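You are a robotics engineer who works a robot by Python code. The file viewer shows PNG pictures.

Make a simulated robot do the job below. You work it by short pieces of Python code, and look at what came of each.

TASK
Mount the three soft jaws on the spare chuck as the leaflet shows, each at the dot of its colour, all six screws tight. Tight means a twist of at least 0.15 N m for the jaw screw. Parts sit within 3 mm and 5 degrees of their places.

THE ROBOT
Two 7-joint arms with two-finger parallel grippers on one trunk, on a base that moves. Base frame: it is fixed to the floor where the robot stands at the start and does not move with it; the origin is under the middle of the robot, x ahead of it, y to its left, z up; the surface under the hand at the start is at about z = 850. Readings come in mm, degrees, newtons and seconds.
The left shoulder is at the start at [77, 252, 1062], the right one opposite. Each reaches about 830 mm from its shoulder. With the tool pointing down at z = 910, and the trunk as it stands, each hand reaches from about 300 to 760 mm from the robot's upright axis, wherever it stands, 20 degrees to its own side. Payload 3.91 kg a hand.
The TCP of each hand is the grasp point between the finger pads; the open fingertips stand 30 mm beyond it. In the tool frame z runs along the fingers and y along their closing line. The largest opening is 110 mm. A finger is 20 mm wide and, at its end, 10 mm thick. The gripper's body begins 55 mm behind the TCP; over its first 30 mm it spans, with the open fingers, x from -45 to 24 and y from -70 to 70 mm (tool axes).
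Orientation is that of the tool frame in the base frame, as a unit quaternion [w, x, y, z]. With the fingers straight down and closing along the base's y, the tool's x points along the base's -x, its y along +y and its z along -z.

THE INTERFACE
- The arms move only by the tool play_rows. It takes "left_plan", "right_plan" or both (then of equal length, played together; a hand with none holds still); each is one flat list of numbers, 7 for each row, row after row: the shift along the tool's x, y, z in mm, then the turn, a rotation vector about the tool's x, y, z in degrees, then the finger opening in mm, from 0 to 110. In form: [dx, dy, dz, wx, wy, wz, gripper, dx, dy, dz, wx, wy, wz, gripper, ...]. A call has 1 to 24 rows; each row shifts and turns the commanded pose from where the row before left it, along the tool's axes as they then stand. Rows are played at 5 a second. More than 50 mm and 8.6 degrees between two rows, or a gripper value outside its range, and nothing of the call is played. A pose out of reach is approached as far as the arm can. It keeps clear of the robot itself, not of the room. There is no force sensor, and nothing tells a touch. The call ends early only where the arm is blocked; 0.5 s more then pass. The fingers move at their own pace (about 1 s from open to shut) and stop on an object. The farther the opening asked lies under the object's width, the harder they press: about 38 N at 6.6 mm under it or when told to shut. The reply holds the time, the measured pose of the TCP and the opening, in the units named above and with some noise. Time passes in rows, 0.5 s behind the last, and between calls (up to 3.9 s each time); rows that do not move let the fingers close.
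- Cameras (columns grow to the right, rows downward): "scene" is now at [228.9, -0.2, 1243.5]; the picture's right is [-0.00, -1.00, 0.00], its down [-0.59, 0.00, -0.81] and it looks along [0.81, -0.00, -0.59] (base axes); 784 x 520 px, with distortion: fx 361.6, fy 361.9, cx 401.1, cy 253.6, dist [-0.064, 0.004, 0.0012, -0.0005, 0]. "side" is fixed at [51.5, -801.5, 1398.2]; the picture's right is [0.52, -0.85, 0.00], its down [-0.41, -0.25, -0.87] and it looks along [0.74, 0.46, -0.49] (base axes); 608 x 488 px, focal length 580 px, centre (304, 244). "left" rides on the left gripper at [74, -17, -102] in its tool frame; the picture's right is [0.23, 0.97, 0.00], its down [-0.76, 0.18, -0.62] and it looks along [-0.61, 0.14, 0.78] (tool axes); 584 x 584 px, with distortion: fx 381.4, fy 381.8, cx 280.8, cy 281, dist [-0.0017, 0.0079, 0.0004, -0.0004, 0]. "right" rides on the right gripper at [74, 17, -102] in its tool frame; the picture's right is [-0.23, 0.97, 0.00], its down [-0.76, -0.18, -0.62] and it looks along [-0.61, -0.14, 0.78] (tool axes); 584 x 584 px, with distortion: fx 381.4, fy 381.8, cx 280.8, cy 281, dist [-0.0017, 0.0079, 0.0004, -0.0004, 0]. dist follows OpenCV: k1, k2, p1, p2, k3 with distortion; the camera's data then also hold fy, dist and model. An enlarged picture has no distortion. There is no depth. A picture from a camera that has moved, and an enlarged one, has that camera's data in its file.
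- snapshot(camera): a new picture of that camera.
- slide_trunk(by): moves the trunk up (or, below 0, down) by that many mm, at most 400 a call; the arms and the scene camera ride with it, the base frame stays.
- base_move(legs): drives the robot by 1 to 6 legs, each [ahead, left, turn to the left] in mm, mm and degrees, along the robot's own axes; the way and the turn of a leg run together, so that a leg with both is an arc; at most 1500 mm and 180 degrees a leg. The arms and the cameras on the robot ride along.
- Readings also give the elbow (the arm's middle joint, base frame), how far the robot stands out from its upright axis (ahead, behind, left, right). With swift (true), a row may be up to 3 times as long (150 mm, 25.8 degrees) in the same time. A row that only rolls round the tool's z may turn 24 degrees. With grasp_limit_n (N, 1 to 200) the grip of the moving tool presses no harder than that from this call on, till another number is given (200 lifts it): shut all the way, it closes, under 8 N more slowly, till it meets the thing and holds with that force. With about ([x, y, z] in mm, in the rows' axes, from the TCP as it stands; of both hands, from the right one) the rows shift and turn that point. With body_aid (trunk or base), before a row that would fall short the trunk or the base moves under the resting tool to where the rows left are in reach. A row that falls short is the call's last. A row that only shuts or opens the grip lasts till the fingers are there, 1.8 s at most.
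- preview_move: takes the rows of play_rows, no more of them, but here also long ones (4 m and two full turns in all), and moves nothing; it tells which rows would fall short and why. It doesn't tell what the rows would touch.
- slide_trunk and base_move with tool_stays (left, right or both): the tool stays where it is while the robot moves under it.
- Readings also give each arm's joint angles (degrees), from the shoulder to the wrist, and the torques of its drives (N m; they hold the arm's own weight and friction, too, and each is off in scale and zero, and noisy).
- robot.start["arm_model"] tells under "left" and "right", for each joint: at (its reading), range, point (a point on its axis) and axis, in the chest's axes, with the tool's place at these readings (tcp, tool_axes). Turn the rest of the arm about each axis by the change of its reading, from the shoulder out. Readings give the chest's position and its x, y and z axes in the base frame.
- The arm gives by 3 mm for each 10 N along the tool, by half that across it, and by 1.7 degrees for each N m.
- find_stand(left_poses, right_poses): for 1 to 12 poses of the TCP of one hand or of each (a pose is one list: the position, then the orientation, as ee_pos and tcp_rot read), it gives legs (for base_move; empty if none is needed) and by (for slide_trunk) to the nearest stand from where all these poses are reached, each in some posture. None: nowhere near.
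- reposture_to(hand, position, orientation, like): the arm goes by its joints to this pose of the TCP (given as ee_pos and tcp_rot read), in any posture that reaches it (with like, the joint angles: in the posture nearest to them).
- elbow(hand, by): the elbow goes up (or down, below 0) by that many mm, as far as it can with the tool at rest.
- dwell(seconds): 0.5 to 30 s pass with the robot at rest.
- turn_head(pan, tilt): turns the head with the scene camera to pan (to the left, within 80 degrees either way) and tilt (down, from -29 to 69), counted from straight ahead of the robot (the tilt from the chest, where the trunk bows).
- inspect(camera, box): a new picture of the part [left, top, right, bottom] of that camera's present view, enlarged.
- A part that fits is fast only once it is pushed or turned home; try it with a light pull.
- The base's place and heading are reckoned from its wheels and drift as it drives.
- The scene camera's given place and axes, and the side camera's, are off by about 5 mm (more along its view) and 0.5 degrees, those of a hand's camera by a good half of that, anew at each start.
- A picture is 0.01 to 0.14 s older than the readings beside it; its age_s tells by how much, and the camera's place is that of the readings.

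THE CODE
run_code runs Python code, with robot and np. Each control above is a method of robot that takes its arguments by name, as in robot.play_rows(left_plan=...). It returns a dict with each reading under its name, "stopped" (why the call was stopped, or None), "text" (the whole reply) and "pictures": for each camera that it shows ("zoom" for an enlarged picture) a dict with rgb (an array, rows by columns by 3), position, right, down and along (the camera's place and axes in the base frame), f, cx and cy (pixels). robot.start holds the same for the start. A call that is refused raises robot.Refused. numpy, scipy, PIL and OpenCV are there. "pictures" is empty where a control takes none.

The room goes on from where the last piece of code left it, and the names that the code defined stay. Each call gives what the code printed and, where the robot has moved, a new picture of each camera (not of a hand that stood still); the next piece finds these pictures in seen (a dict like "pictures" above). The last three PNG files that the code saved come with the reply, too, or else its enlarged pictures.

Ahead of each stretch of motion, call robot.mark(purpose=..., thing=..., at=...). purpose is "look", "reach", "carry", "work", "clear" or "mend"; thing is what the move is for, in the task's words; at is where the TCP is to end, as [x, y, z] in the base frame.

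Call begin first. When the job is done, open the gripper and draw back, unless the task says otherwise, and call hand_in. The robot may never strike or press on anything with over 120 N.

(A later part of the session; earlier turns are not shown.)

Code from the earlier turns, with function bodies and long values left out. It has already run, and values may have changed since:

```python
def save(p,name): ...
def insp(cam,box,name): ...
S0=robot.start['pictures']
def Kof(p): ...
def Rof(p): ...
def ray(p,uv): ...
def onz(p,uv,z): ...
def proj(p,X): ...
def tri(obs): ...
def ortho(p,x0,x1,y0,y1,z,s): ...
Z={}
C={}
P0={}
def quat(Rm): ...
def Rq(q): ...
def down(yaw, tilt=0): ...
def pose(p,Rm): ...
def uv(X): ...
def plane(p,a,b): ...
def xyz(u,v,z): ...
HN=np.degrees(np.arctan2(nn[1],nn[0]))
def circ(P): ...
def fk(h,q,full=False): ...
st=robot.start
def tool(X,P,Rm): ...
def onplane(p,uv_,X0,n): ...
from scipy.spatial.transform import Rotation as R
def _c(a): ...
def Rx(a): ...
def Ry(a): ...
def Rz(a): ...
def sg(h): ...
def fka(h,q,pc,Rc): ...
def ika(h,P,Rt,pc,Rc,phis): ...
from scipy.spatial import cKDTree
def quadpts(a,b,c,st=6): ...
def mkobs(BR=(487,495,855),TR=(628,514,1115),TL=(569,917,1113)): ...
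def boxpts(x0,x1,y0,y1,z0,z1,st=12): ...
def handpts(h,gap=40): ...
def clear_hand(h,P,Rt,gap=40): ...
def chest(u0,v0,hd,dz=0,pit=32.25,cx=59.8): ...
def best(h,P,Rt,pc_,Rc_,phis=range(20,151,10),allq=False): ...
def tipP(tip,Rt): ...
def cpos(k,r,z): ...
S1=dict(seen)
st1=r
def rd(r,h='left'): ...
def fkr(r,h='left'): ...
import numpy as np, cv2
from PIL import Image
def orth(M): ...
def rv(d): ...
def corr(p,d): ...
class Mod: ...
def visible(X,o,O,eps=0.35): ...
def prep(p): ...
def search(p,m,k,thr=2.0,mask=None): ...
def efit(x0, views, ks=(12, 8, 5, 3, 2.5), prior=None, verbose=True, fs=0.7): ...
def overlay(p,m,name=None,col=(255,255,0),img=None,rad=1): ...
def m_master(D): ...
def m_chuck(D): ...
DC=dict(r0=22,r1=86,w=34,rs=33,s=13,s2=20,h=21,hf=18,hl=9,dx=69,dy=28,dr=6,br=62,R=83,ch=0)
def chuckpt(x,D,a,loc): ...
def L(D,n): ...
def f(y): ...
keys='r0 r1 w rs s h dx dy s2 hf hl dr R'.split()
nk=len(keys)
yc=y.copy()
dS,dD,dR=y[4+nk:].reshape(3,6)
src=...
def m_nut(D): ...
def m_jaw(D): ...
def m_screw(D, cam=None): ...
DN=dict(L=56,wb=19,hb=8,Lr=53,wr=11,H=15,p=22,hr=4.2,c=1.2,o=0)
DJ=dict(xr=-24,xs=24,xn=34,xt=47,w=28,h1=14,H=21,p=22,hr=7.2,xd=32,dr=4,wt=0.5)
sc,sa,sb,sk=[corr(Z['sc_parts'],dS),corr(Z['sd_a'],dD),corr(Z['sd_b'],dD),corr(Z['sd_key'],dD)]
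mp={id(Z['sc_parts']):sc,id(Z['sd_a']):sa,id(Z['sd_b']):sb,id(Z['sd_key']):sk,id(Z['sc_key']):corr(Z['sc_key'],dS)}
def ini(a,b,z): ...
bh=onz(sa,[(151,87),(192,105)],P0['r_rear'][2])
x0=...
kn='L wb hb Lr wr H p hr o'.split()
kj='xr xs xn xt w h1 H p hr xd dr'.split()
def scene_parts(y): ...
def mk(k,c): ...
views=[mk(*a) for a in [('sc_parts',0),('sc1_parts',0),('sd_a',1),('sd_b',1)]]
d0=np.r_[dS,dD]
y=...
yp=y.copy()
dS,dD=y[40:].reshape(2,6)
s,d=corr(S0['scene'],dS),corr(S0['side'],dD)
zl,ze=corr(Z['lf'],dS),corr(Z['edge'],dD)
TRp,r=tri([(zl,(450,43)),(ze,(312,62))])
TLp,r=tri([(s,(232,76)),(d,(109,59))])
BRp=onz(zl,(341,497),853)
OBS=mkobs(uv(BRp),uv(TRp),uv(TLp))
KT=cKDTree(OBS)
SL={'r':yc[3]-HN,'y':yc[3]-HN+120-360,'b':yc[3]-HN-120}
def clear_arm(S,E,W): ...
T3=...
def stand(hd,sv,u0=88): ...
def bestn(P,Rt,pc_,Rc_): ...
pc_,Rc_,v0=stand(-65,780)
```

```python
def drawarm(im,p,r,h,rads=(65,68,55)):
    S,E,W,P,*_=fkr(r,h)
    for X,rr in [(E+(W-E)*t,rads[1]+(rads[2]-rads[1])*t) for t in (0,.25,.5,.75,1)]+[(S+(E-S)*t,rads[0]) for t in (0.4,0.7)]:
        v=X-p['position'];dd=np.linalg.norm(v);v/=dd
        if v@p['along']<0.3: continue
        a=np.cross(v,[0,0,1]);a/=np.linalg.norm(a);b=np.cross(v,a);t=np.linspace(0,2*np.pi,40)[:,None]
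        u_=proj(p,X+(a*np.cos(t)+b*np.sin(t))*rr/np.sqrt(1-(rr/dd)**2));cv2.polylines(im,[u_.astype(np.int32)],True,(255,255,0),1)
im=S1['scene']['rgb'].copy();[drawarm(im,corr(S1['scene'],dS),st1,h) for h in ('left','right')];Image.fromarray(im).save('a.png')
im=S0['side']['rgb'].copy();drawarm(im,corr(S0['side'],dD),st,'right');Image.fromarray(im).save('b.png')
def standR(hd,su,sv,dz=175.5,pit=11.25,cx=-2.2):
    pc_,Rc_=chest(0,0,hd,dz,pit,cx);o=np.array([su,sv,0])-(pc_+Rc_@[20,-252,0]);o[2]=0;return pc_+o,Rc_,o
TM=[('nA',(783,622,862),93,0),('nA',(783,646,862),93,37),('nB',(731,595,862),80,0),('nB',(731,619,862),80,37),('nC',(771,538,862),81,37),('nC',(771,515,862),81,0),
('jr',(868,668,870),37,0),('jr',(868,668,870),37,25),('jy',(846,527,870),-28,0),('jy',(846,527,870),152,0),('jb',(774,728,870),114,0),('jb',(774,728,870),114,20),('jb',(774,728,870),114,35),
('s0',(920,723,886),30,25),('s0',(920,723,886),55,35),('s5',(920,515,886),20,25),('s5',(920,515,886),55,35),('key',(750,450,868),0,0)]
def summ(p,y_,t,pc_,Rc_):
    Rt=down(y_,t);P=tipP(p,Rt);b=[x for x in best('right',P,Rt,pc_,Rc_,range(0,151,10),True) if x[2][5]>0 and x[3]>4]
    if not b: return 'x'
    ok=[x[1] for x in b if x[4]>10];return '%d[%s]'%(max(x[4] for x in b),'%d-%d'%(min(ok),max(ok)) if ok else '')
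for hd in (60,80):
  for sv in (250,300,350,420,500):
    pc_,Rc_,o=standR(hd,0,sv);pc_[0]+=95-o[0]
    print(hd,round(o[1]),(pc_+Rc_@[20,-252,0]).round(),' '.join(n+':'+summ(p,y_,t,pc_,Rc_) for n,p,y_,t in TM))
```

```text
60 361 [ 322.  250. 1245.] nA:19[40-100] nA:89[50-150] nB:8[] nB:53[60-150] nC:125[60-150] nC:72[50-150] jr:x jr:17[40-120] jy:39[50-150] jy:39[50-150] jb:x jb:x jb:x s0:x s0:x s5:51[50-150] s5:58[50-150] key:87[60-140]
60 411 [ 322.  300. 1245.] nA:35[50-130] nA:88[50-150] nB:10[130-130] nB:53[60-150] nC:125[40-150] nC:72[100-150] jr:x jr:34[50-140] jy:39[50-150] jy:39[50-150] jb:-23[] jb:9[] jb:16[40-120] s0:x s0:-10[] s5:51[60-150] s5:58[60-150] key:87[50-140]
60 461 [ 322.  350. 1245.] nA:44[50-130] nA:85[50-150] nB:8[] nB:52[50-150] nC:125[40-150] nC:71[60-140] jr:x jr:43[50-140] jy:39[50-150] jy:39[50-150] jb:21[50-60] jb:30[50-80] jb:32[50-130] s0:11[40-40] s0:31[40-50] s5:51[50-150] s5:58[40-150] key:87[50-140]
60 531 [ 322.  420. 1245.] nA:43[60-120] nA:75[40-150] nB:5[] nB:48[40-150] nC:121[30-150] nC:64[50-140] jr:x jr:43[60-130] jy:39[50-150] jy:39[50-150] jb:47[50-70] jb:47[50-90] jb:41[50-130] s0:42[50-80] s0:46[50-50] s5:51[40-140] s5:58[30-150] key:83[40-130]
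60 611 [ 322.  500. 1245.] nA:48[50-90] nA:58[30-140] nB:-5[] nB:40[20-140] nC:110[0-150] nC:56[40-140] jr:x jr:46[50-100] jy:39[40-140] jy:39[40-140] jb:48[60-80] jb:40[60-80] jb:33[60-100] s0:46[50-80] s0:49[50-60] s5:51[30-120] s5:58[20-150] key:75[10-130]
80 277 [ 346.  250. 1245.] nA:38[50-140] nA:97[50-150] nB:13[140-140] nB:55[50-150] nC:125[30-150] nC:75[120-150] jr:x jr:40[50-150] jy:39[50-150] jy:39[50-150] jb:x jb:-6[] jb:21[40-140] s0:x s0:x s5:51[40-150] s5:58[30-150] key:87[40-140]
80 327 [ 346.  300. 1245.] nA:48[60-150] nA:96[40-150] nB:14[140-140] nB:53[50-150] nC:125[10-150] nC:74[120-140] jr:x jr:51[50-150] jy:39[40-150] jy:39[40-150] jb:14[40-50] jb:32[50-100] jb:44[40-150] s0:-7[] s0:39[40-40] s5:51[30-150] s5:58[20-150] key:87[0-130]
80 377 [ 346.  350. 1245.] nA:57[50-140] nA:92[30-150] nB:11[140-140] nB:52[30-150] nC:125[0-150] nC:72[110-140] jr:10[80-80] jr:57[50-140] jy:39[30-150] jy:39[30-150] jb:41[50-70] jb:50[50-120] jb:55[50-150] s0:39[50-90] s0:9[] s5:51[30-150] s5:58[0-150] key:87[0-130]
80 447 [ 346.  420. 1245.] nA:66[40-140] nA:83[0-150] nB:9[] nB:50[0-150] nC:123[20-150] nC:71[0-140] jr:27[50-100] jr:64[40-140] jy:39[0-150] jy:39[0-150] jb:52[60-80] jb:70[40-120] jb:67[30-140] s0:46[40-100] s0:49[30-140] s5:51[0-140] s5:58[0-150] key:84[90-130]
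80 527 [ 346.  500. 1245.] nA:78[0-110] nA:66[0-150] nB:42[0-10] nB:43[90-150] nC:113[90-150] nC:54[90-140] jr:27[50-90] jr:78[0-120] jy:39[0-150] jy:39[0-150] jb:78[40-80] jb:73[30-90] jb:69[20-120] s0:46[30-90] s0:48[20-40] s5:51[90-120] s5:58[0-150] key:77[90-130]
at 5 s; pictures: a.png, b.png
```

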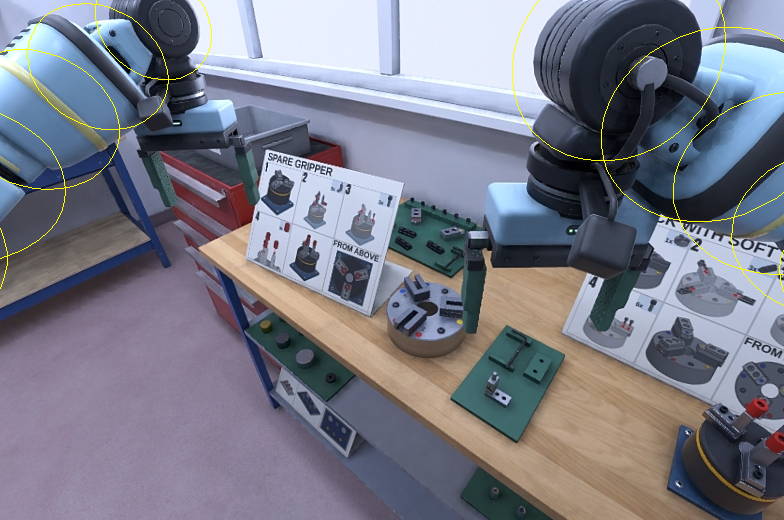

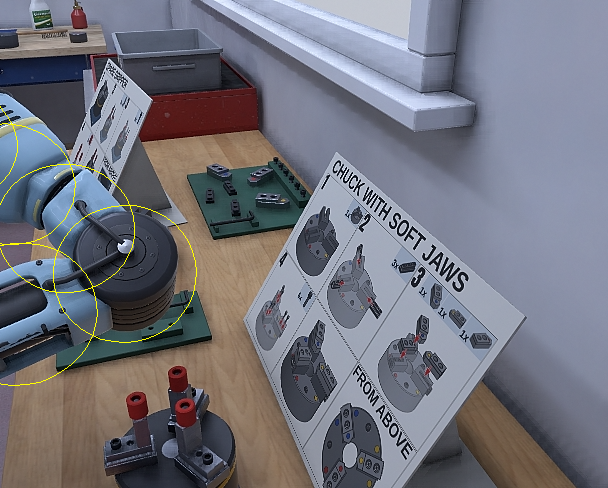

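```python
TK=[('ib',cpos('b',130,913),60.6,37),('iy',cpos('y',132,913),-59,0),('iy',cpos('y',132,913),121,0),('iy',cpos('y',132,913),-59,37),('ir',cpos('r',132,913),0.6,0),('ir',cpos('r',132,913),180.6,0),('ir',cpos('r',132,913),180.6,37),
('pb',cpos('b',66,936),60.6,25),('py',cpos('y',66,936),121,0),('py',cpos('y',66,936),-59,0),('pr',cpos('r',66,936),180.6,25),
('sr',cpos('r',77,952),90,25),('sr',cpos('r',77,952),0,25),('sy',cpos('y',77,952),30,25),('sy',cpos('y',77,952),121,25),('sb',cpos('b',77,952),60,25),('kr',cpos('r',77,1035),60,0),('ky',cpos('y',77,1035),60,0),('kb',cpos('b',77,1035),60,0)]
def summ2(p,y_,t,pc_,Rc_):
    Rt=down(y_,t);P=tipP(p,Rt);b=[x for x in best('right',P,Rt,pc_,Rc_,range(0,171,10),True) if x[2][5]>0 and x[3]>3 and x[4]>10]
    if not b: return 'x'
    ok=[x[1] for x in b];return '%d[%d-%d]'%(max(x[3] for x in b),min(ok),max(ok))
for hd,su,sv in ((80,346,150),(80,346,100),(80,346,30),(80,346,-40),(80,250,100),(80,200,200),(80,150,300),(50,300,100),(30,230,200)):
    pc_,Rc_,o=standR(hd,su,sv)
    print(hd,o[:2].round(),su,sv,' '.join(n+':'+summ2(p,y_,t,pc_,Rc_) for n,p,y_,t in TK))
def show(Ts,pc_,Rc_,ph=(70,100)):
    for n,p,y_,t in Ts:
        Rt=down(y_,t);print(n,y_,t,[(x[1],x[2].round().astype(int).tolist(),round(x[4])) for x in best('right',tipP(p,Rt),Rt,pc_,Rc_,ph,True) if x[2][5]>0])
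show(TK,*standR(80,346,30)[:2]);show(TM,*standR(80,346,400)[:2])
```

```text
80 [ 95. 177.] 346 150 ib:12[60-140] iy:9[10-120] iy:9[90-120] iy:16[60-80] ir:x ir:x ir:16[60-140] pb:7[60-150] py:8[100-120] py:8[60-120] pr:16[60-130] sr:x sr:x sy:x sy:9[0-140] sb:8[60-150] kr:x ky:5[90-110] kb:24[70-110]
80 [ 95. 127.] 346 100 ib:16[70-140] iy:14[60-120] iy:14[70-120] iy:15[70-80] ir:10[60-120] ir:10[60-120] ir:24[70-140] pb:15[70-150] py:4[110-120] py:14[60-120] pr:24[60-130] sr:x sr:8[60-90] sy:x sy:13[0-140] sb:16[70-150] kr:9[80-110] ky:11[70-110] kb:24[80-110]
80 [95. 57.] 346 30 ib:22[60-140] iy:23[60-120] iy:11[90-120] iy:15[60-80] ir:24[60-120] ir:24[60-120] ir:37[60-140] pb:27[70-150] py:5[120-120] py:25[70-120] pr:36[70-130] sr:8[70-150] sr:22[50-90] sy:8[70-120] sy:19[60-150] sb:29[70-150] kr:23[70-110] ky:22[70-110] kb:31[60-110]
80 [ 95. -13.] 346 -40 ib:30[60-140] iy:34[60-120] iy:9[90-120] iy:15[50-80] ir:39[50-130] ir:33[50-130] ir:49[50-150] pb:41[60-150] py:6[110-120] py:38[70-120] pr:45[60-140] sr:21[60-150] sr:27[50-100] sy:20[70-120] sy:18[60-150] sb:42[60-150] kr:32[60-110] ky:24[70-110] kb:30[60-120]
80 [ -1. 127.] 250 100 ib:26[60-140] iy:31[0-120] iy:25[0-120] iy:19[60-80] ir:16[70-120] ir:16[70-120] ir:37[60-130] pb:28[60-150] py:19[60-120] py:30[60-120] pr:38[60-130] sr:8[60-120] sr:12[70-100] sy:11[60-140] sy:31[0-140] sb:29[60-150] kr:19[70-110] ky:26[0-110] kb:27[70-110]
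80 [-51. 227.] 200 200 ib:28[50-170] iy:17[0-120] iy:17[0-120] iy:32[50-90] ir:7[60-120] ir:7[60-120] ir:33[50-120] pb:24[0-170] py:18[0-120] py:18[0-120] pr:34[0-120] sr:6[0-150] sr:x sy:12[100-150] sy:22[100-130] sb:25[0-130] kr:12[80-110] ky:6[100-110] kb:19[0-110]
80 [-101.  327.] 150 300 ib:17[0-170] iy:18[100-130] iy:18[100-130] iy:12[0-100] ir:6[100-120] ir:6[100-120] ir:14[0-110] pb:7[150-160] py:15[100-120] py:15[100-120] pr:14[0-110] sr:13[100-140] sr:x sy:16[100-130] sy:17[100-130] sb:5[150-160] kr:5[110-110] ky:x kb:4[90-110]
50 [ 96. 249.] 300 100 ib:20[60-150] iy:22[70-120] iy:21[70-120] iy:15[60-80] ir:12[50-120] ir:12[50-120] ir:30[60-140] pb:20[60-150] py:13[70-120] py:21[70-120] pr:30[60-130] sr:x sr:9[40-90] sy:3[70-130] sy:21[70-140] sb:22[60-160] kr:13[50-110] ky:19[70-110] kb:32[50-110]
30 [ 89. 410.] 230 200 ib:27[60-170] iy:29[70-120] iy:29[70-120] iy:17[60-80] ir:3[60-120] ir:3[60-120] ir:27[60-120] pb:19[60-130] py:24[60-120] py:24[60-120] pr:29[60-120] sr:x sr:x sy:6[70-150] sy:31[70-130] sb:20[60-140] kr:7[50-110] ky:14[70-110] kb:24[50-110]
ib 60.6 37 [(70, [104, 65, -121, 107, -141, 52, -92], 92), (100, [48, 64, -51, 107, -146, 67, -116], 92)]
iy -59 0 [(70, [8, 96, -22, 121, -98, 65, -9], 154), (100, [-10, 71, 13, 121, -110, 91, -16], 108)]
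iy 121 0 [(100, [-10, 71, 13, 121, -110, 91, 164], 108), (70, [8, 96, -22, 121, -98, 65, 171], 154)]
iy -59 37 [(70, [103, 65, -121, 107, -96, 99, 3], 90)]
ir 0.6 0 [(100, [69, 55, -73, 120, -110, 91, -38], 132), (70, [111, 51, -123, 120, -98, 65, -32], 184)]
ir 180.6 0 [(100, [69, 55, -73, 120, -110, 91, 142], 132), (70, [111, 51, -123, 120, -98, 65, 148], 184)]
ir 180.6 37 [(70, [103, 65, -121, 107, -56, 48, 98], 90), (100, [49, 63, -52, 107, -78, 71, 109], 90)]
pb 60.6 25 [(100, [49, 68, -48, 116, -131, 79, -117], 105), (70, [118, 68, -131, 116, -123, 58, -100], 130)]
py 121 0 [(100, [29, 73, -24, 118, -107, 92, 173], 104)]
py -59 0 [(70, [-42, 104, 31, 118, -93, 66, -3], 149), (100, [29, 73, -24, 118, -107, 92, -7], 104)]
pr 180.6 25 [(100, [52, 67, -49, 107, -85, 80, 111], 93), (70, [116, 68, -128, 107, -65, 56, 104], 93)]
sr 90 25 [(100, [40, 71, -43, 136, -129, 77, -132], 103), (70, [127, 70, -140, 136, -128, 54, -112], 172)]
sr 0 25 [(70, [113, 46, -122, 122, -106, 89, -23], 208), (100, [75, 50, -77, 122, -121, 114, -34], 154)]
sy 30 25 [(70, [-38, 103, 24, 136, -128, 75, -65], 167), (100, [16, 73, -17, 136, -135, 97, -84], 103)]
sy 121 25 [(100, [-28, 69, 33, 123, -99, 69, 158], 119), (70, [52, 101, -64, 123, -87, 42, 159], 157)]
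sb 60 25 [(100, [54, 68, -51, 115, -129, 80, -117], 108), (70, [121, 67, -131, 115, -120, 58, -102], 125)]
kr 60 0 [(70, [137, 59, -131, 121, -79, 73, -106], 202), (100, [84, 63, -68, 121, -93, 100, -104], 139)]
ky 60 0 [(70, [-5, 108, 7, 121, -80, 73, -126], 195), (100, [43, 81, -25, 121, -93, 100, -125], 120)]
kb 60 0 [(70, [131, 59, -130, 95, -76, 76, -131], 110), (100, [88, 63, -70, 95, -96, 98, -129], 110)]
nA 93 0 [(100, [-3, 69, 11, 84, -110, 83, 157], 36), (70, [3, 88, -19, 84, -89, 63, 161], 50)]
nA 93 37 [(100, [-28, 58, 34, 88, -89, 50, 136], 87), (70, [-57, 74, 39, 88, -62, 30, 128], 84), (70, [123, 106, -141, 88, -62, 30, 128], 84)]
nB 80 0 []
nB 80 37 [(100, [-39, 49, 40, 108, -111, 46, 166], 52)]
nC 81 37 [(100, [-44, 42, 50, 101, -96, 49, 143], 124)]
nC 81 0 [(100, [-36, 58, 43, 97, -112, 85, 164], 70), (70, [103, 108, -120, 97, -94, 62, 170], 73)]
jr 37 0 [(70, [80, 74, -93, 49, -78, 68, -164], 28), (100, [46, 68, -34, 49, -105, 81, -164], 12)]
jr 37 25 [(70, [-1, 87, -15, 81, -109, 43, -134], 53), (100, [-4, 68, 11, 81, -125, 61, -145], 42)]
jy -28 0 [(70, [112, 100, -127, 77, -86, 64, -96], 39), (100, [-24, 66, 36, 77, -108, 84, -98], 39)]
jy 152 0 [(70, [112, 100, -127, 77, -86, 64, 84], 39), (100, [-24, 66, 36, 77, -108, 84, 82], 39)]
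jb 114 0 [(70, [91, 73, -105, 69, -83, 65, 141], 35), (100, [44, 67, -36, 69, -107, 83, 139], -7)]
jb 114 20 [(70, [73, 82, -89, 72, -67, 51, 125], 45), (100, [20, 70, -11, 72, -93, 69, 129], 24)]
jb 114 35 [(70, [32, 83, -49, 70, -48, 45, 105], 55), (100, [7, 68, 2, 70, -78, 61, 115], 46)]
s0 30 25 [(70, [80, 76, -95, 59, -98, 46, -139], 42), (100, [39, 69, -28, 59, -120, 60, -146], 15)]
s0 55 35 []
s5 20 25 [(70, [107, 107, -122, 83, -109, 45, -132], 51), (100, [-35, 60, 46, 83, -124, 63, -143], 51)]
s5 55 35 [(100, [-40, 55, 52, 79, -101, 48, 163], 58)]
key 0 0 [(100, [-46, 48, 54, 105, -113, 86, -119], 86)]
at 5 s; pictures: none, as the robot has not moved
```

```python
# everything is kept in a bench frame W (u inward, v along the bench); TW maps it to the odometry frame
TW=np.zeros(3)   # drift: du, dv, dyaw about the chuck
C0=np.array([540,380,0.])
def W2O(TW_=None):
    t=TW if TW_ is None else TW_;A=Rz(HN)@Rz(t[2]);b=Rz(HN)@(C0+[t[0],t[1],0])-A@C0;return A,b
def toO(X): A,b=W2O();return A@np.array(X,float)+b
def toW(X): A,b=W2O();return A.T@(np.array(X,float)-b)
def camW(p,d,TW_=None):
    q=corr(p,d);A,b=W2O(TW_);q['position']=A.T@(q['position']-b)
    for k in ('right','down','along'): q[k]=A.T@q[k]
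    return q
def mark(purpose,thing,P): robot.mark(purpose=purpose,thing=thing,at=[round(float(x),1) for x in toO(P)])
last=r
def baseW(r):
    x,y_,h=r['robot x, y, heading'];return toW([x,y_,0])[:2],h-HN-TW[2]
def chestW(r): A,b=W2O();return toW(r['chest position']),A.T@orth(np.array(r['chest axes']).T)
def drive(u,v,hd,**k):
    global last
    p,h=baseW(last);d=Rz(-h)[:2,:2]@(np.array([u,v])-p);t=hd-h
    if abs(t)>0.5:   # a leg with way and turn is an arc
        a=np.radians(t);V=np.array([[np.sin(a),-(1-np.cos(a))],[1-np.cos(a),np.sin(a)]])/a;d=np.linalg.solve(V,d)
    else: t=0.
    last=robot.base_move(legs=[[float(d[0]),float(d[1]),float(t)]],**k);print('base',baseW(last),last['stopped']);return last
last=robot.dwell(seconds=0.5)
OB={'chuck':np.r_[uv(yc[:3]),yc[3]-HN]}
for i,nm in enumerate('nA nB nC jr jy jb'.split()): OB[nm]=np.r_[uv(np.r_[yp[3*i:3*i+2],(yp[18]-14) if i<3 else yp[19]-21.05]),yp[3*i+2]-HN]
for i in range(6): OB['s%d'%i]=np.r_[uv(P0['s%d'%i])[:2],893.0,0]
print(OB)
mark('reach','T-nut',[296,480,1220])
drive(86,178,75)
robot.mark(purpose='look',thing='chuck and parts',at=last['right_ee_pos'])
last=robot.turn_head(pan=-54,tilt=40);print(last['text'])
```

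```text
{'chuck': array([536.07, 382.1 , 928.77, 180.56]), 'nA': array([782.91, 634.57, 860.55,  92.84]), 'nB': array([731.44, 607.22, 860.55,  79.55]), 'nC': array([771.46, 526.69, 860.55,  80.71]), 'jr': array([868.3 , 668.33, 862.84, 217.08]), 'jy': array([845.92, 526.72, 862.84, -27.94]), 'jb': array([774.02, 727.63, 862.84, -65.55]), 's0': array([919.51, 725.12, 893.  ,   0.  ]), 's1': array([919.91, 683.12, 893.  ,   0.  ]), 's2': array([919.9 , 640.75, 893.  ,   0.  ]), 's3': array([920.05, 599.01, 893.  ,   0.  ]), 's4': array([920.43, 557.1 , 893.  ,   0.  ]), 's5': array([920.39, 515.26, 893.  ,   0.  ])}
base (array([ 84.16, 172.72]), np.float64(75.24417495714482)) None
clock: 9.4
left_ee_pos: [476.3, 622.8, 1237.7]
left_tcp_rot: [0.0, -0.306, 0.952, -0.001]
left_finger_gap: 110.2
left_joint angles: [109.8, 30.9, -70.0, 65.1, 86.5, -115.3, 34.8]
left_joint torques: [18.64, -3.23, 5.55, 0.38, -0.2, -0.04, 0.13]
left_elbow: [199.2, 589.5, 1297.3]
right_ee_pos: [526.1, 182.2, 1222.1]
right_tcp_rot: [0.0, -0.307, 0.952, -0.001]
right_finger_gap: 110.2
right_joint angles: [103.9, 30.1, -61.6, 116.2, -73.6, 115.4, -89.6]
right_joint torques: [20.24, -0.33, 5.53, -2.73, -0.07, -0.06, -0.07]
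right_elbow: [664.8, -54.0, 1273.0]
trunk travel left (down, up): [-497.0, 17.0]
robot x, y, heading: [175.1, 79.3, 35.6]
stands out: [612.0, 280.0, 475.0, 470.0]
chest position: [173.7, 81.2, 1249.0]
chest axes: [[0.7966, 0.572, -0.1957], [-0.5833, 0.8123, 0.0], [0.1589, 0.1141, 0.9807]]
head pan, tilt: [-54.0, 40.1]
at 9 s; pictures: scene, right, left, side
```

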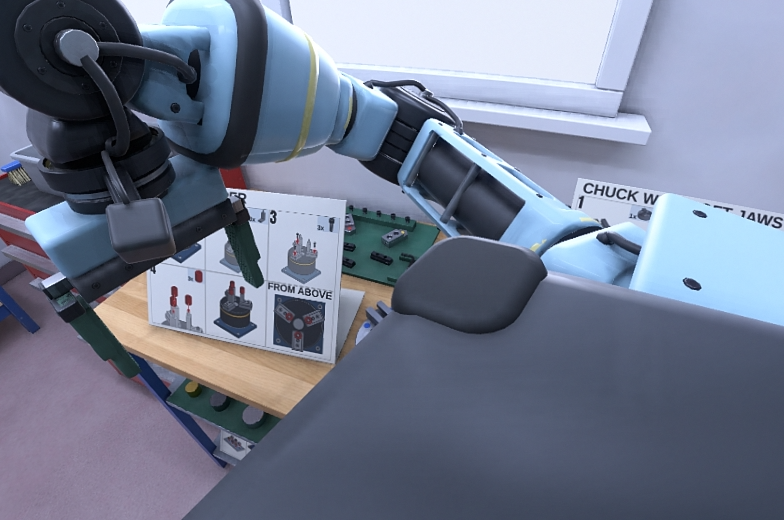

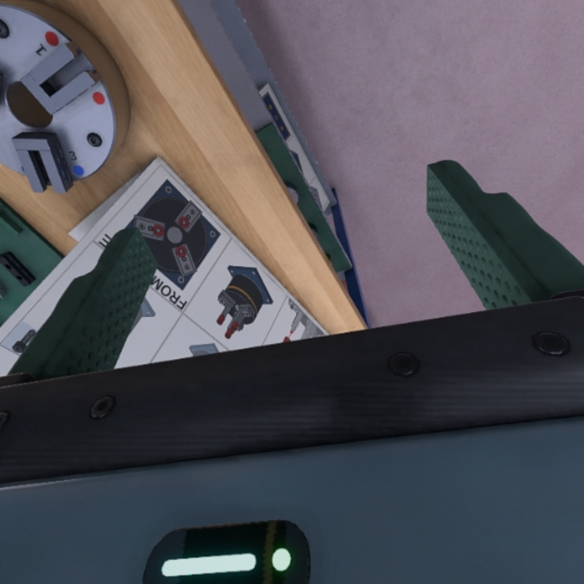

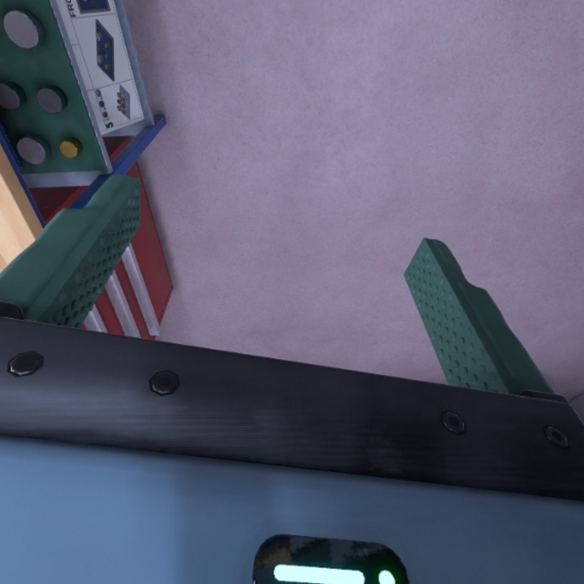

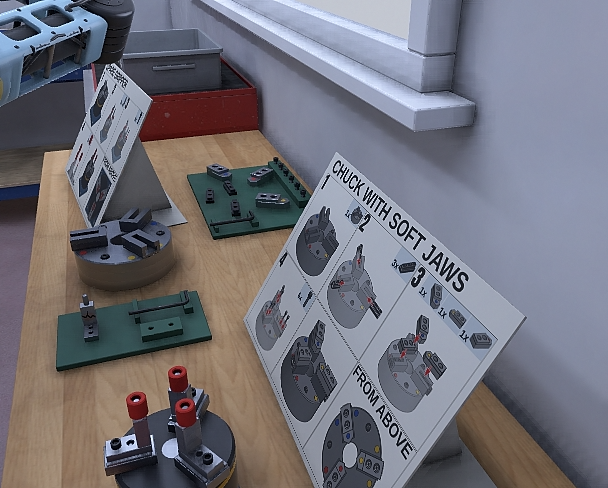

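```python
def zoom(cam,box):
    box=[int(round(b)) for b in box];return robot.inspect(camera=cam,box=box)['pictures']['zoom']
def snap(cam='right'): return robot.snapshot(camera=cam)['pictures'][cam]
# nominal mount of the right camera in the hand
Ms=[]
for p,r_ in ((S0['right'],st),(S1['right'],st1),(seen['right'],last)):
    for P,Rm in (rd(r_,'right'),fkr(r_,'right')[3:5]):
        Ms.append(Rm.T@Rof(p));print(tool(p['position'],P,Rm),np.degrees(R.from_matrix(orth(Ms[-1]@Ms[0].T)).as_rotvec()))
MR=orth(np.mean(Ms,0));MP=np.array([74,17,-102.]);print(MR.round(4).tolist())
Z['n_chuck']=zoom('right',[0,0,200,200])
def v(y): return camW(Z['n_chuck'],dR,y[:3]),Mod().add(m_chuck(DC),OB['chuck'][:3]+[0,0,y[3]],Rz(OB['chuck'][3]))
overlay(*v(np.zeros(4)),'a.png')
y,sd=efit(np.zeros(4),[v],ks=(25,18,12,8,5,3));print(y,sd);overlay(*v(y),'b.png')
```

```text
[  72.9   17.  -102.3] [0. 0. 0.]
[  72.84   16.4  -101.53] [-0.04  0.06  0.02]
[  73.12   15.89 -103.2 ] [0.1  0.04 0.05]
[  73.71   17.26 -105.07] [0.08 0.16 0.04]
[  72.14   16.58 -101.59] [0.22 0.18 0.13]
[  73.73   15.08 -101.79] [0.21 0.14 0.05]
[[-0.2272, -0.7618, -0.6066], [0.9738, -0.1778, -0.1415], [-0.0, -0.6229, 0.7823]]
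n [349] rms 0.35
[-2.99  1.5   0.5  -1.42] [0.07 0.02 0.01 0.1 ]
at 9 s; pictures: a.png, b.png
```

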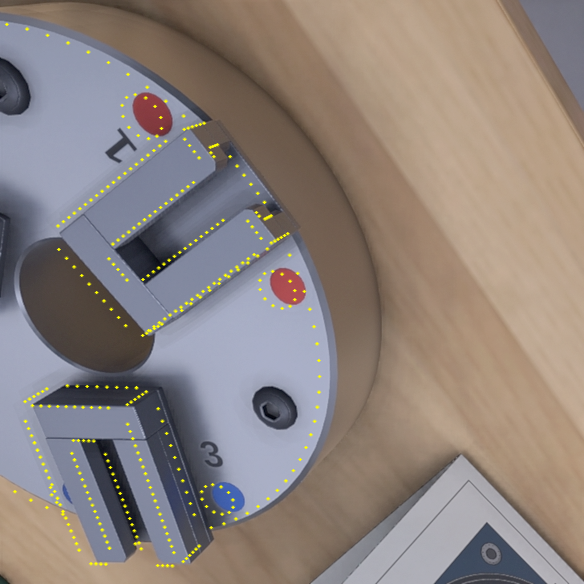

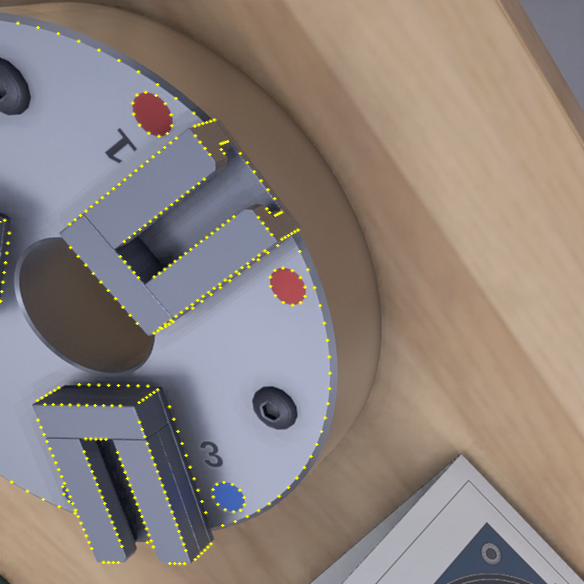

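```python
TW=y[:3].copy()
from scipy.interpolate import PchipInterpolator
from scipy.spatial.transform import Slerp
H_='right'
def handof(p,TW_=None):
    q=camW(p,np.zeros(6),TW_);Rh=Rof(q)@MR.T;return q['position']-Rh@MP,Rh
def hand(): return handof(snap())
def yt(Rm):
    y_=np.degrees(np.arctan2(-Rm[0,1],Rm[1,1]));M=Rz(-y_)@Rm;return y_,np.degrees(np.arctan2(M[0,2],-M[2,2])),np.degrees(np.arcsin(Rm[2,1]))
def tip(P,Rm): return P+30*Rm[:,2]
def phi_of(h,q,pc_,Rc_):
    S,E,W,*_=fka(h,q,pc_,Rc_);a=(W-S)/np.linalg.norm(W-S);up=np.array([0,0,1.])-a*a[2];up/=np.linalg.norm(up);sd_=np.cross(a,up)*(-sg(h));return np.degrees(np.arctan2((E-S)@sd_,(E-S)@up))
def status(r=None):
    r=r or last;pc_,Rc_=chestW(r);q=r['right_joint angles'];S,E,W,*_=fka('right',q,pc_,Rc_);P,Rm=hand()
    print('t',r['clock'],'tip',tip(P,Rm),'yaw,tilt,roll',np.array(yt(Rm)),'gap',r['right_finger_gap'],'q',np.round(q).astype(int).tolist(),'phi %d'%phi_of('right',q,pc_,Rc_),'clr arm %d hand %d'%(clear_arm(S,E,W),clear_hand('right',P,Rm,r['right_finger_gap'])[0]),'chest z',r['chest position'][2],'STOPPED '+str(r['stopped']) if r['stopped'] else '')
def iksel(P,Rm,pc_,Rc_,ph,qn,h='right'):
    o=ika(h,P,Rm,pc_,Rc_,[ph])
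    return min(o,key=lambda x:np.abs(x[1]-qn).sum()) if o else None
pc_,Rc_=chestW(last);q0=np.array(last['right_joint angles']);status()
for tp,y_,t in (((760,470,1000),81,15),((765,500,940),81,15)):
  Rt=down(y_,t);P=tipP(tp,Rt)
  for ph in (80,100):
    o=[x for x in ika('right',P,Rt,pc_,Rc_,[ph]) if x[1][5]<0 and x[1][1]<95]
    if not o: print('none');continue
    q1=o[0][1];print(tp,ph,q1)
    for a in np.linspace(0,1,9):
        S,E,W,Pp,Rp,*_=fka('right',q0+(q1-q0)*a,pc_,Rc_);print('   ',tip(Pp,Rp).round(),W.round(),round(clear_arm(S,E,W)),np.round(clear_hand('right',Pp,Rp,110)),round(KT.query(tip(Pp,Rp))[0]))
```

```text
t 9.4 tip [ 293.95  477.95 1191.62] yaw,tilt,roll [74.82 -0.12 -0.24] gap 110.2 q [104, 30, -62, 116, -74, 115, -90] phi 106 clr arm 154 hand 307 chest z 1249.0 
(760, 470, 1000) 80 [ 124.54   80.4  -122.93   86.3    94.97  -65.33   -1.9 ]
    [ 292.  478. 1192.] [ 291.  479. 1412.] 155 [ 309. 1267.] 331
    [ 238.  453. 1201.] [ 330.  507. 1394.] 170 [ 333. 1247.] 385
    [ 201.  472. 1258.] [ 379.  528. 1375.] 187 [ 305. 1267.] 443
    [ 219.  553. 1327.] [ 437.  539. 1355.] 188 [ 251. 1290.] 451
    [ 319.  660. 1359.] [ 501.  539. 1333.] 172 [ 198. 1288.] 374
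    [ 484.  729. 1323.] [ 568.  527. 1308.] 143 [ 148. 1245.] 235
    [ 652.  712. 1222.] [ 635.  501. 1281.] 112 [  62. 1174.] 120
    [ 754.  610. 1096.] [ 697.  463. 1249.] 106 [  44. 1108.] 141
    [ 760.  470. 1000.] [ 751.  414. 1213.] 97 [  80. 1070.] 177
(760, 470, 1000) 100 [ 52.48  77.54 -36.74  86.3   80.95 -79.46  -2.43]
    [ 292.  478. 1192.] [ 291.  479. 1412.] 155 [ 309. 1267.] 331
    [ 225.  460. 1216.] [ 350.  507. 1391.] 142 [ 330. 1244.] 402
    [ 204.  489. 1299.] [ 412.  526. 1363.] 143 [ 274. 1279.] 458
    [ 263.  572. 1380.] [ 474.  534. 1331.] 133 [ 210. 1302.] 440
    [ 398.  668. 1395.] [ 537.  529. 1297.] 113 [ 151. 1285.] 347
    [ 562.  722. 1324.] [ 597.  513. 1266.] 90 [ 102. 1228.] 211
    [ 697.  698. 1195.] [ 654.  487. 1239.] 76 [  48. 1136.] 125
    [ 764.  601. 1070.] [ 705.  453. 1221.] 92 [  44. 1079.] 154
    [ 760.  470. 1000.] [ 751.  414. 1213.] 97 [  80. 1070.] 177
(765, 500, 940) 80 [ 93.82  74.58 -96.73  77.56  92.01 -61.01  -3.55]
    [ 292.  478. 1192.] [ 291.  479. 1412.] 155 [ 309. 1267.] 331
    [ 234.  456. 1200.] [ 335.  514. 1387.] 156 [ 330. 1242.] 388
    [ 199.  482. 1259.] [ 386.  542. 1358.] 160 [ 286. 1258.] 443
    [ 224.  569. 1322.] [ 444.  558. 1325.] 150 [ 221. 1274.] 442
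    [ 326.  681. 1336.] [ 506.  563. 1289.] 124 [ 156. 1252.] 351
    [ 484.  755. 1276.] [ 571.  554. 1253.] 86 [  95. 1194.] 192
    [ 643.  743. 1157.] [ 635.  531. 1217.] 48 [   7. 1112.] 64
    [ 744.  643. 1027.] [ 698.  494. 1183.] 46 [  37. 1042.] 160
    [765. 500. 940.] [ 756.  444. 1153.] 92 [  92. 1010.] 169
(765, 500, 940) 100 [ 55.64  70.33 -44.16  77.56  77.24 -73.9   -4.86]
    [ 292.  478. 1192.] [ 291.  479. 1412.] 155 [ 309. 1267.] 331
    [ 224.  465. 1212.] [ 346.  513. 1389.] 141 [ 331. 1243.] 401
    [ 199.  498. 1290.] [ 404.  538. 1359.] 138 [ 275. 1272.] 456
    [ 252.  586. 1364.] [ 465.  553. 1322.] 124 [ 207. 1290.] 439
    [ 381.  690. 1374.] [ 527.  554. 1283.] 98 [ 140. 1268.] 338
    [ 546.  752. 1297.] [ 589.  543. 1243.] 64 [  81. 1203.] 188
    [ 687.  732. 1160.] [ 648.  520. 1206.] 37 [  18. 1105.] 102
    [ 762.  635. 1023.] [ 704.  486. 1175.] 48 [  47. 1034.] 176
    [765. 500. 940.] [ 756.  444. 1153.] 92 [  92. 1010.] 169
at 9 s; pictures: none, as the robot has not moved
```

```python
def simj(q0,q1,pc_,Rc_,gap=110,h='right'):
    o=[];P0_=fka(h,q0,pc_,Rc_)[3];P1_=fka(h,q1,pc_,Rc_)[3];e=(P1_-P0_)/np.linalg.norm(P1_-P0_)
    for a in np.linspace(0,1,21):
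        S,E,W,Pp,Rp,*_=fka(h,q0+(q1-q0)*a,pc_,Rc_);o.append((clear_arm(S,E,W),clear_hand(h,Pp,Rp,gap)[0],KT.query(tip(Pp,Rp))[0]-60,-np.linalg.norm(np.cross(Pp-P0_,e))))
    return np.min(o,0).round()
for tp,y_,t in (((740,420,1060),81,15),((740,400,1100),81,15),((740,440,1080),81,30),((700,380,1100),81,0),((760,450,1060),81,0)):
  Rt=down(y_,t);P=tipP(tp,Rt)
  for ph in (70,85,100):
    o=[x for x in ika('right',P,Rt,pc_,Rc_,[ph]) if x[1][5]<0 and x[1][1]<95]
    if o: print(tp,t,ph,o[0][1].round(),simj(q0,o[0][1],pc_,Rc_))
```

```text
(740, 420, 1060) 15 100 [  6.  85.  14.  98.  86. -85.   1.] [ 100.   66.   74. -264.]
(740, 400, 1100) 15 100 [-52.  87.  76. 100.  91. -88.   0.] [  99.   40.   -1. -222.]
(740, 440, 1080) 30 100 [-37.  82.  58. 104.  86. -70.   1.] [  91.   67.   49. -213.]
(700, 380, 1100) 0 100 [  77.   88.  -52.  101.   92. -104.    8.] [ 143.   68.   34. -308.]
(760, 450, 1060) 0 70 [ 145.   68. -146.   78.  108.  -80.   -6.] [ 107.   70.   79. -313.]
(760, 450, 1060) 0 85 [ 124.   74. -113.   78.   96.  -90.   -4.] [ 107.   70.   75. -329.]
(760, 450, 1060) 0 100 [ 90.  74. -69.  78.  85. -99.  -4.] [ 107.   69.   71. -340.]
at 9 s; pictures: none, as the robot has not moved
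```

```python
cands=[]
for tp,y_,t in (((735,470,1055),80,37),((735,450,1080),80,37),((735,490,1030),80,37)):
  Rt=down(y_,t);P=tipP(tp,Rt)
  for ph in (90,100,110):
    o=[x for x in ika('right',P,Rt,pc_,Rc_,[ph]) if x[1][5]<0 and x[1][1]<95]
    if o: print(tp,t,ph,o[0][1].round(),simj(q0,o[0][1],pc_,Rc_));cands.append((tp,ph,P,Rt,o[0][1]))
```

```text
(735, 470, 1055) 37 100 [-21.  79.  38. 106.  80. -60.   4.] [  81.   54.   71. -210.]
(735, 470, 1055) 37 110 [ -4.  73.  27. 106.  75. -68.   2.] [  90.   45.   66. -238.]
(735, 450, 1080) 37 100 [-40.  79.  60. 108.  84. -62.   3.] [  88.   82.   65. -200.]
(735, 450, 1080) 37 110 [-15.  74.  41. 108.  79. -70.   2.] [ 100.   70.   70. -233.]
(735, 490, 1030) 37 90 [-26.  86.  33. 103.  82. -50.   7.] [  67.   37.   64. -190.]
(735, 490, 1030) 37 100 [ -2.  79.  16. 103.  77. -58.   5.] [  71.   25.   53. -220.]
(735, 490, 1030) 37 110 [  6.  72.  15. 103.  72. -66.   3.] [  76.   26.   57. -242.]
at 9 s; pictures: none, as the robot has not moved
```

```python
def repost(P,Rt,q,h='right'):
    global last
    A,b=W2O();last=robot.reposture_to(hand=h,position=toO(P).tolist(),orientation=[float(x) for x in quat(A@Rt)],like=[float(x) for x in q]);status()
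tp,ph,P,Rt,q1=cands[2];print(tp,ph)
mark('reach','T-nut',P)
try: repost(P,Rt,q1)
except robot.Refused as e: print('refused',e)
```

```text
(735, 450, 1080) 100
t 15.4 tip [ 735.68  450.63 1081.  ] yaw,tilt,roll [80.08 37.15 -0.06] gap 110.2 q [-35, 78, 55, 108, 82, -63, 4] phi 101 clr arm 139 hand 101 chest z 1249.9
at 15 s; pictures: scene, right, side
```

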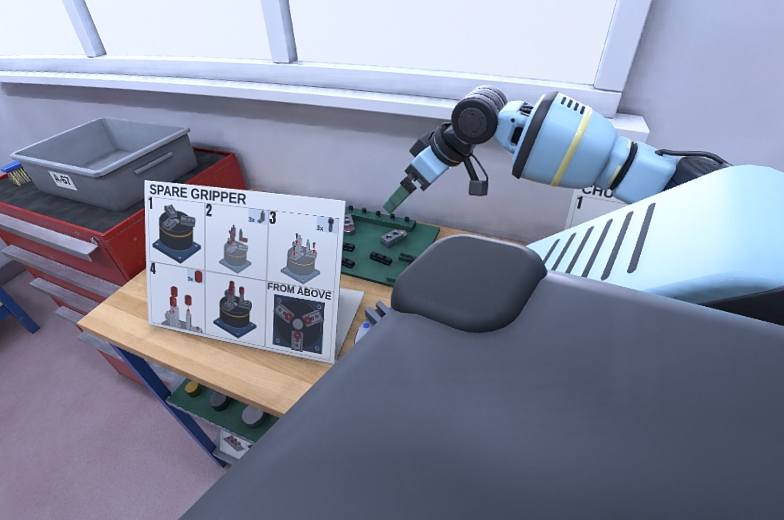

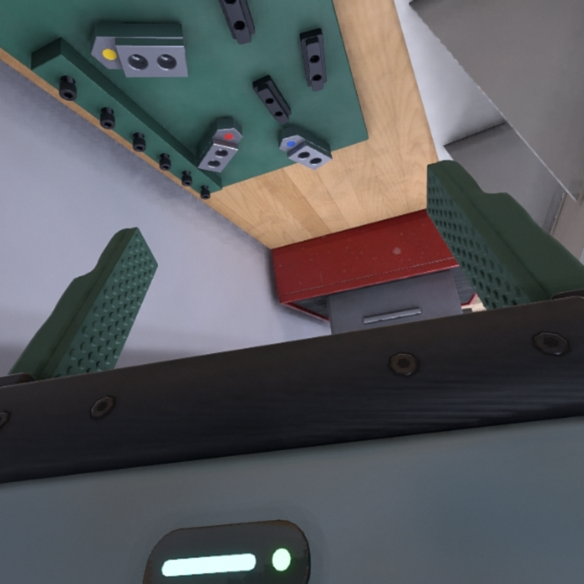

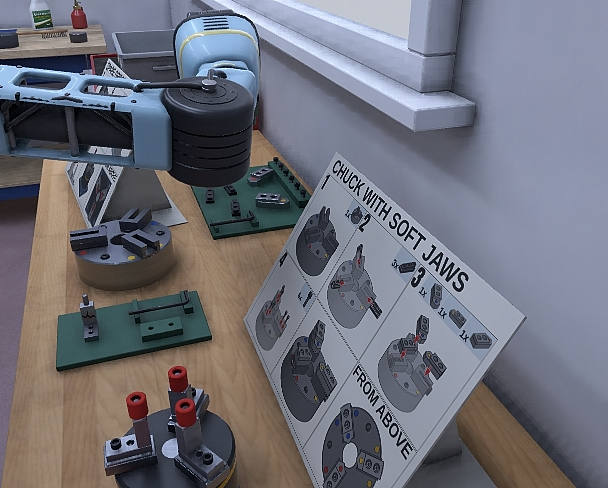

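```python
def m_hand(gap):
    m=Mod();g=gap/2
    for s_ in (1,-1):
        m.box(-11.2,11.2,*sorted((s_*(g-0.3),s_*(g+11.5))),0,31.2);m.box(-11.5,11.5,*sorted((s_*(g-0.3),s_*(g+18))),-56,12)
    m.box(-24,24,-75,75,-100,-53.5);return m
def look(X,pad=14,cam='right',minw=100):
    p=snap(cam);u_=proj(camW(p,{'right':dR,'scene':dS}[cam]),np.array(X).reshape(-1,3)).reshape(-1,2);H,W=p['rgb'].shape[:2]
    lo=np.clip(u_.min(0)-pad,0,[W,H]);hi=np.clip(u_.max(0)+pad,0,[W,H]);c=(lo+hi)/2;w=min(max((hi-lo).max(),minw),min(W,H))/2
    c=np.clip(c,w,np.array([W,H])-w);z=zoom(cam,[c[0]-w,c[1]-w,c[0]+w,c[1]+w]);z['gap']=last['right_finger_gap'];z['TW']=TW.copy();z['ep']=EP;return z
EP=1
def model_of(n):
    return m_chuck(DC) if n=='chuck' else m_nut(DN) if n[0]=='n' else m_jaw(DJ)
def objpts(n,o=None): o=OB[n] if o is None else o;return model_of(n).pts()[0]@Rz(o[3]).T+o[:3]
CAL=[]
z=look(np.vstack([objpts(n) for n in ('nA','nB','jr','jb')]));CAL.append((z,['nA','nB','nC','jr','jb']))
z=look(np.vstack([objpts(n) for n in ('jy',)]+[OB['s%d'%i][None,:3] for i in range(6)]));CAL.append((z,['jy','jr']))
CMD=None  # last commanded pose in W
def rows_for(path,gaps):
    rows=[]
    for (P0_,R0),(P1_,R1),g in zip(path[:-1],path[1:],gaps):
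        rows.append(np.r_[R0.T@(P1_-P0_),np.degrees(R.from_matrix(R0.T@R1).as_rotvec()),g])
    return rows
def mkpath(start,vias,v=40,w=8.0,vend=8):
    # vias: poses (P,R); the fingertip runs on a smooth curve through them
    Ps=[start]+list(vias);X=np.array([tip(*p) for p in Ps]);Rs=R.from_matrix([p[1] for p in Ps])
    ang=np.degrees((Rs[:-1].inv()*Rs[1:]).magnitude());L=np.maximum(np.hypot(np.linalg.norm(np.diff(X,axis=0),axis=1)/v,ang/w),1e-3);s_=np.r_[0,np.cumsum(L)]
    ss=np.linspace(0,s_[-1],400);XX=PchipInterpolator(s_,X)(ss) if len(Ps)>2 else X[0]+(X[1]-X[0])*ss[:,None]/s_[-1]
    RR=Slerp(s_,Rs)(np.clip(ss,0,s_[-1]));PP=XX-30*RR.as_matrix()[:,:,2]
    dl=np.maximum(np.linalg.norm(np.diff(PP,axis=0),axis=1)/v,np.degrees((RR[:-1].inv()*RR[1:]).magnitude())/w);c=np.r_[0,np.cumsum(dl)]
    f0=min(1,vend/v);sp=np.minimum(1,np.minimum(np.sqrt(f0**2+0.9*c[:-1]),np.sqrt(f0**2+0.6*(c[-1]-c[1:]))));tau=np.r_[0,np.cumsum(dl/sp)]
    n=max(1,int(np.ceil(tau[-1])));si=np.interp(np.linspace(0,tau[-1],n+1),tau+np.arange(400)*1e-9,ss);si[-1]=s_[-1]
    Xo=np.array([np.interp(si,ss,XX[:,k]) for k in range(3)]).T;Ro=Slerp(s_,Rs)(np.clip(si,0,s_[-1])).as_matrix()
    return [(x-30*r_[:,2],r_) for x,r_ in zip(Xo,Ro)]
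def check(path,gap,ph=None):
    pc_,Rc_=chestW(last);q=np.array(last['right_joint angles']);ph=phi_of('right',q,pc_,Rc_) if ph is None else ph;o=[]
    for P,Rm in path:
        x=iksel(P,Rm,pc_,Rc_,ph,q);ch,zm=clear_hand('right',P,Rm,gap)
        if x is None: o.append((-1,999,ch,zm,999));continue
        q=x[1];S,E,W,*_=fka('right',q,pc_,Rc_);o.append((x[2],clear_arm(S,E,W),ch,zm,KT.query(tip(P,Rm))[0]))
    m=np.min(o,0);print('plan: rows',len(path)-1,'joint margin %d arm %d hand %d lowest body %d tip %d'%tuple(m),'q end',q.round().astype(int).tolist());return m
def play(rows,**k):
    global last
    for i in range(0,len(rows),24):
        last=robot.play_rows(right_plan=[float(x) for x in np.concatenate(rows[i:i+24])],**k)
        if last['stopped']: print('STOPPED',last['stopped']);return False
    return True
GAP=110.
def go(vias,gap=None,v=40,w=8.0,vend=8,dry=False,start=None,gfrac=0.6,pre=True,**k):
    global GAP
    start=start or hand();path=mkpath(start,vias,v,w,vend);gap=GAP if gap is None else gap;n=len(path)-1
    gaps=[GAP+(gap-GAP)*min(1,(i+1)/max(1,gfrac*n)) for i in range(n)];rows=rows_for(path,gaps)
    if pre:
        m=check(path,max(gap,GAP,20))
        if n<=24:
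            t=robot.preview_move(right_plan=[float(x) for x in np.concatenate(rows)])['text']
            if t!='every row is in reach': print('PREVIEW',t);return False
        if m[1]<12 or m[2]<4: print('too close');return False
    if dry: return path
    ok=play(rows,**k);GAP=gap;status();return ok
def TP(tp,y_,t): Rt=down(y_,t);return (tipP(tp,Rt),Rt)
def CP(c,y_,t):
    # pose with the fingertip's lowest corner at c
    Rt=down(y_,t);return (np.array(c,float)-Rt@[10*np.sign(t),0,30],Rt)
def opt(o,loc): return o[:3]+Rz(o[3])@np.array(loc,float)
o=OB['nB'];tg=CP(opt(o,(17-12,0,32)),o[3],37)
mark('reach','T-nut',tg[0]);go([tg],gap=36)
```

```text
plan: rows 9 joint margin 30 arm 40 hand 43 lowest body 937 tip 116 q end [55, 60, -50, 73, 69, -45, 2]
t 17.7 tip [734.74 619.26 897.14] yaw,tilt,roll [79.6  36.87  0.24] gap 36.5 q [-68, 124, 35, 73, 115, -13, 0] phi 47 clr arm 37 hand 45 chest z 1250.0
at 18 s; pictures: scene, right, side, 112_zoom.png, 114_zoom.png
```

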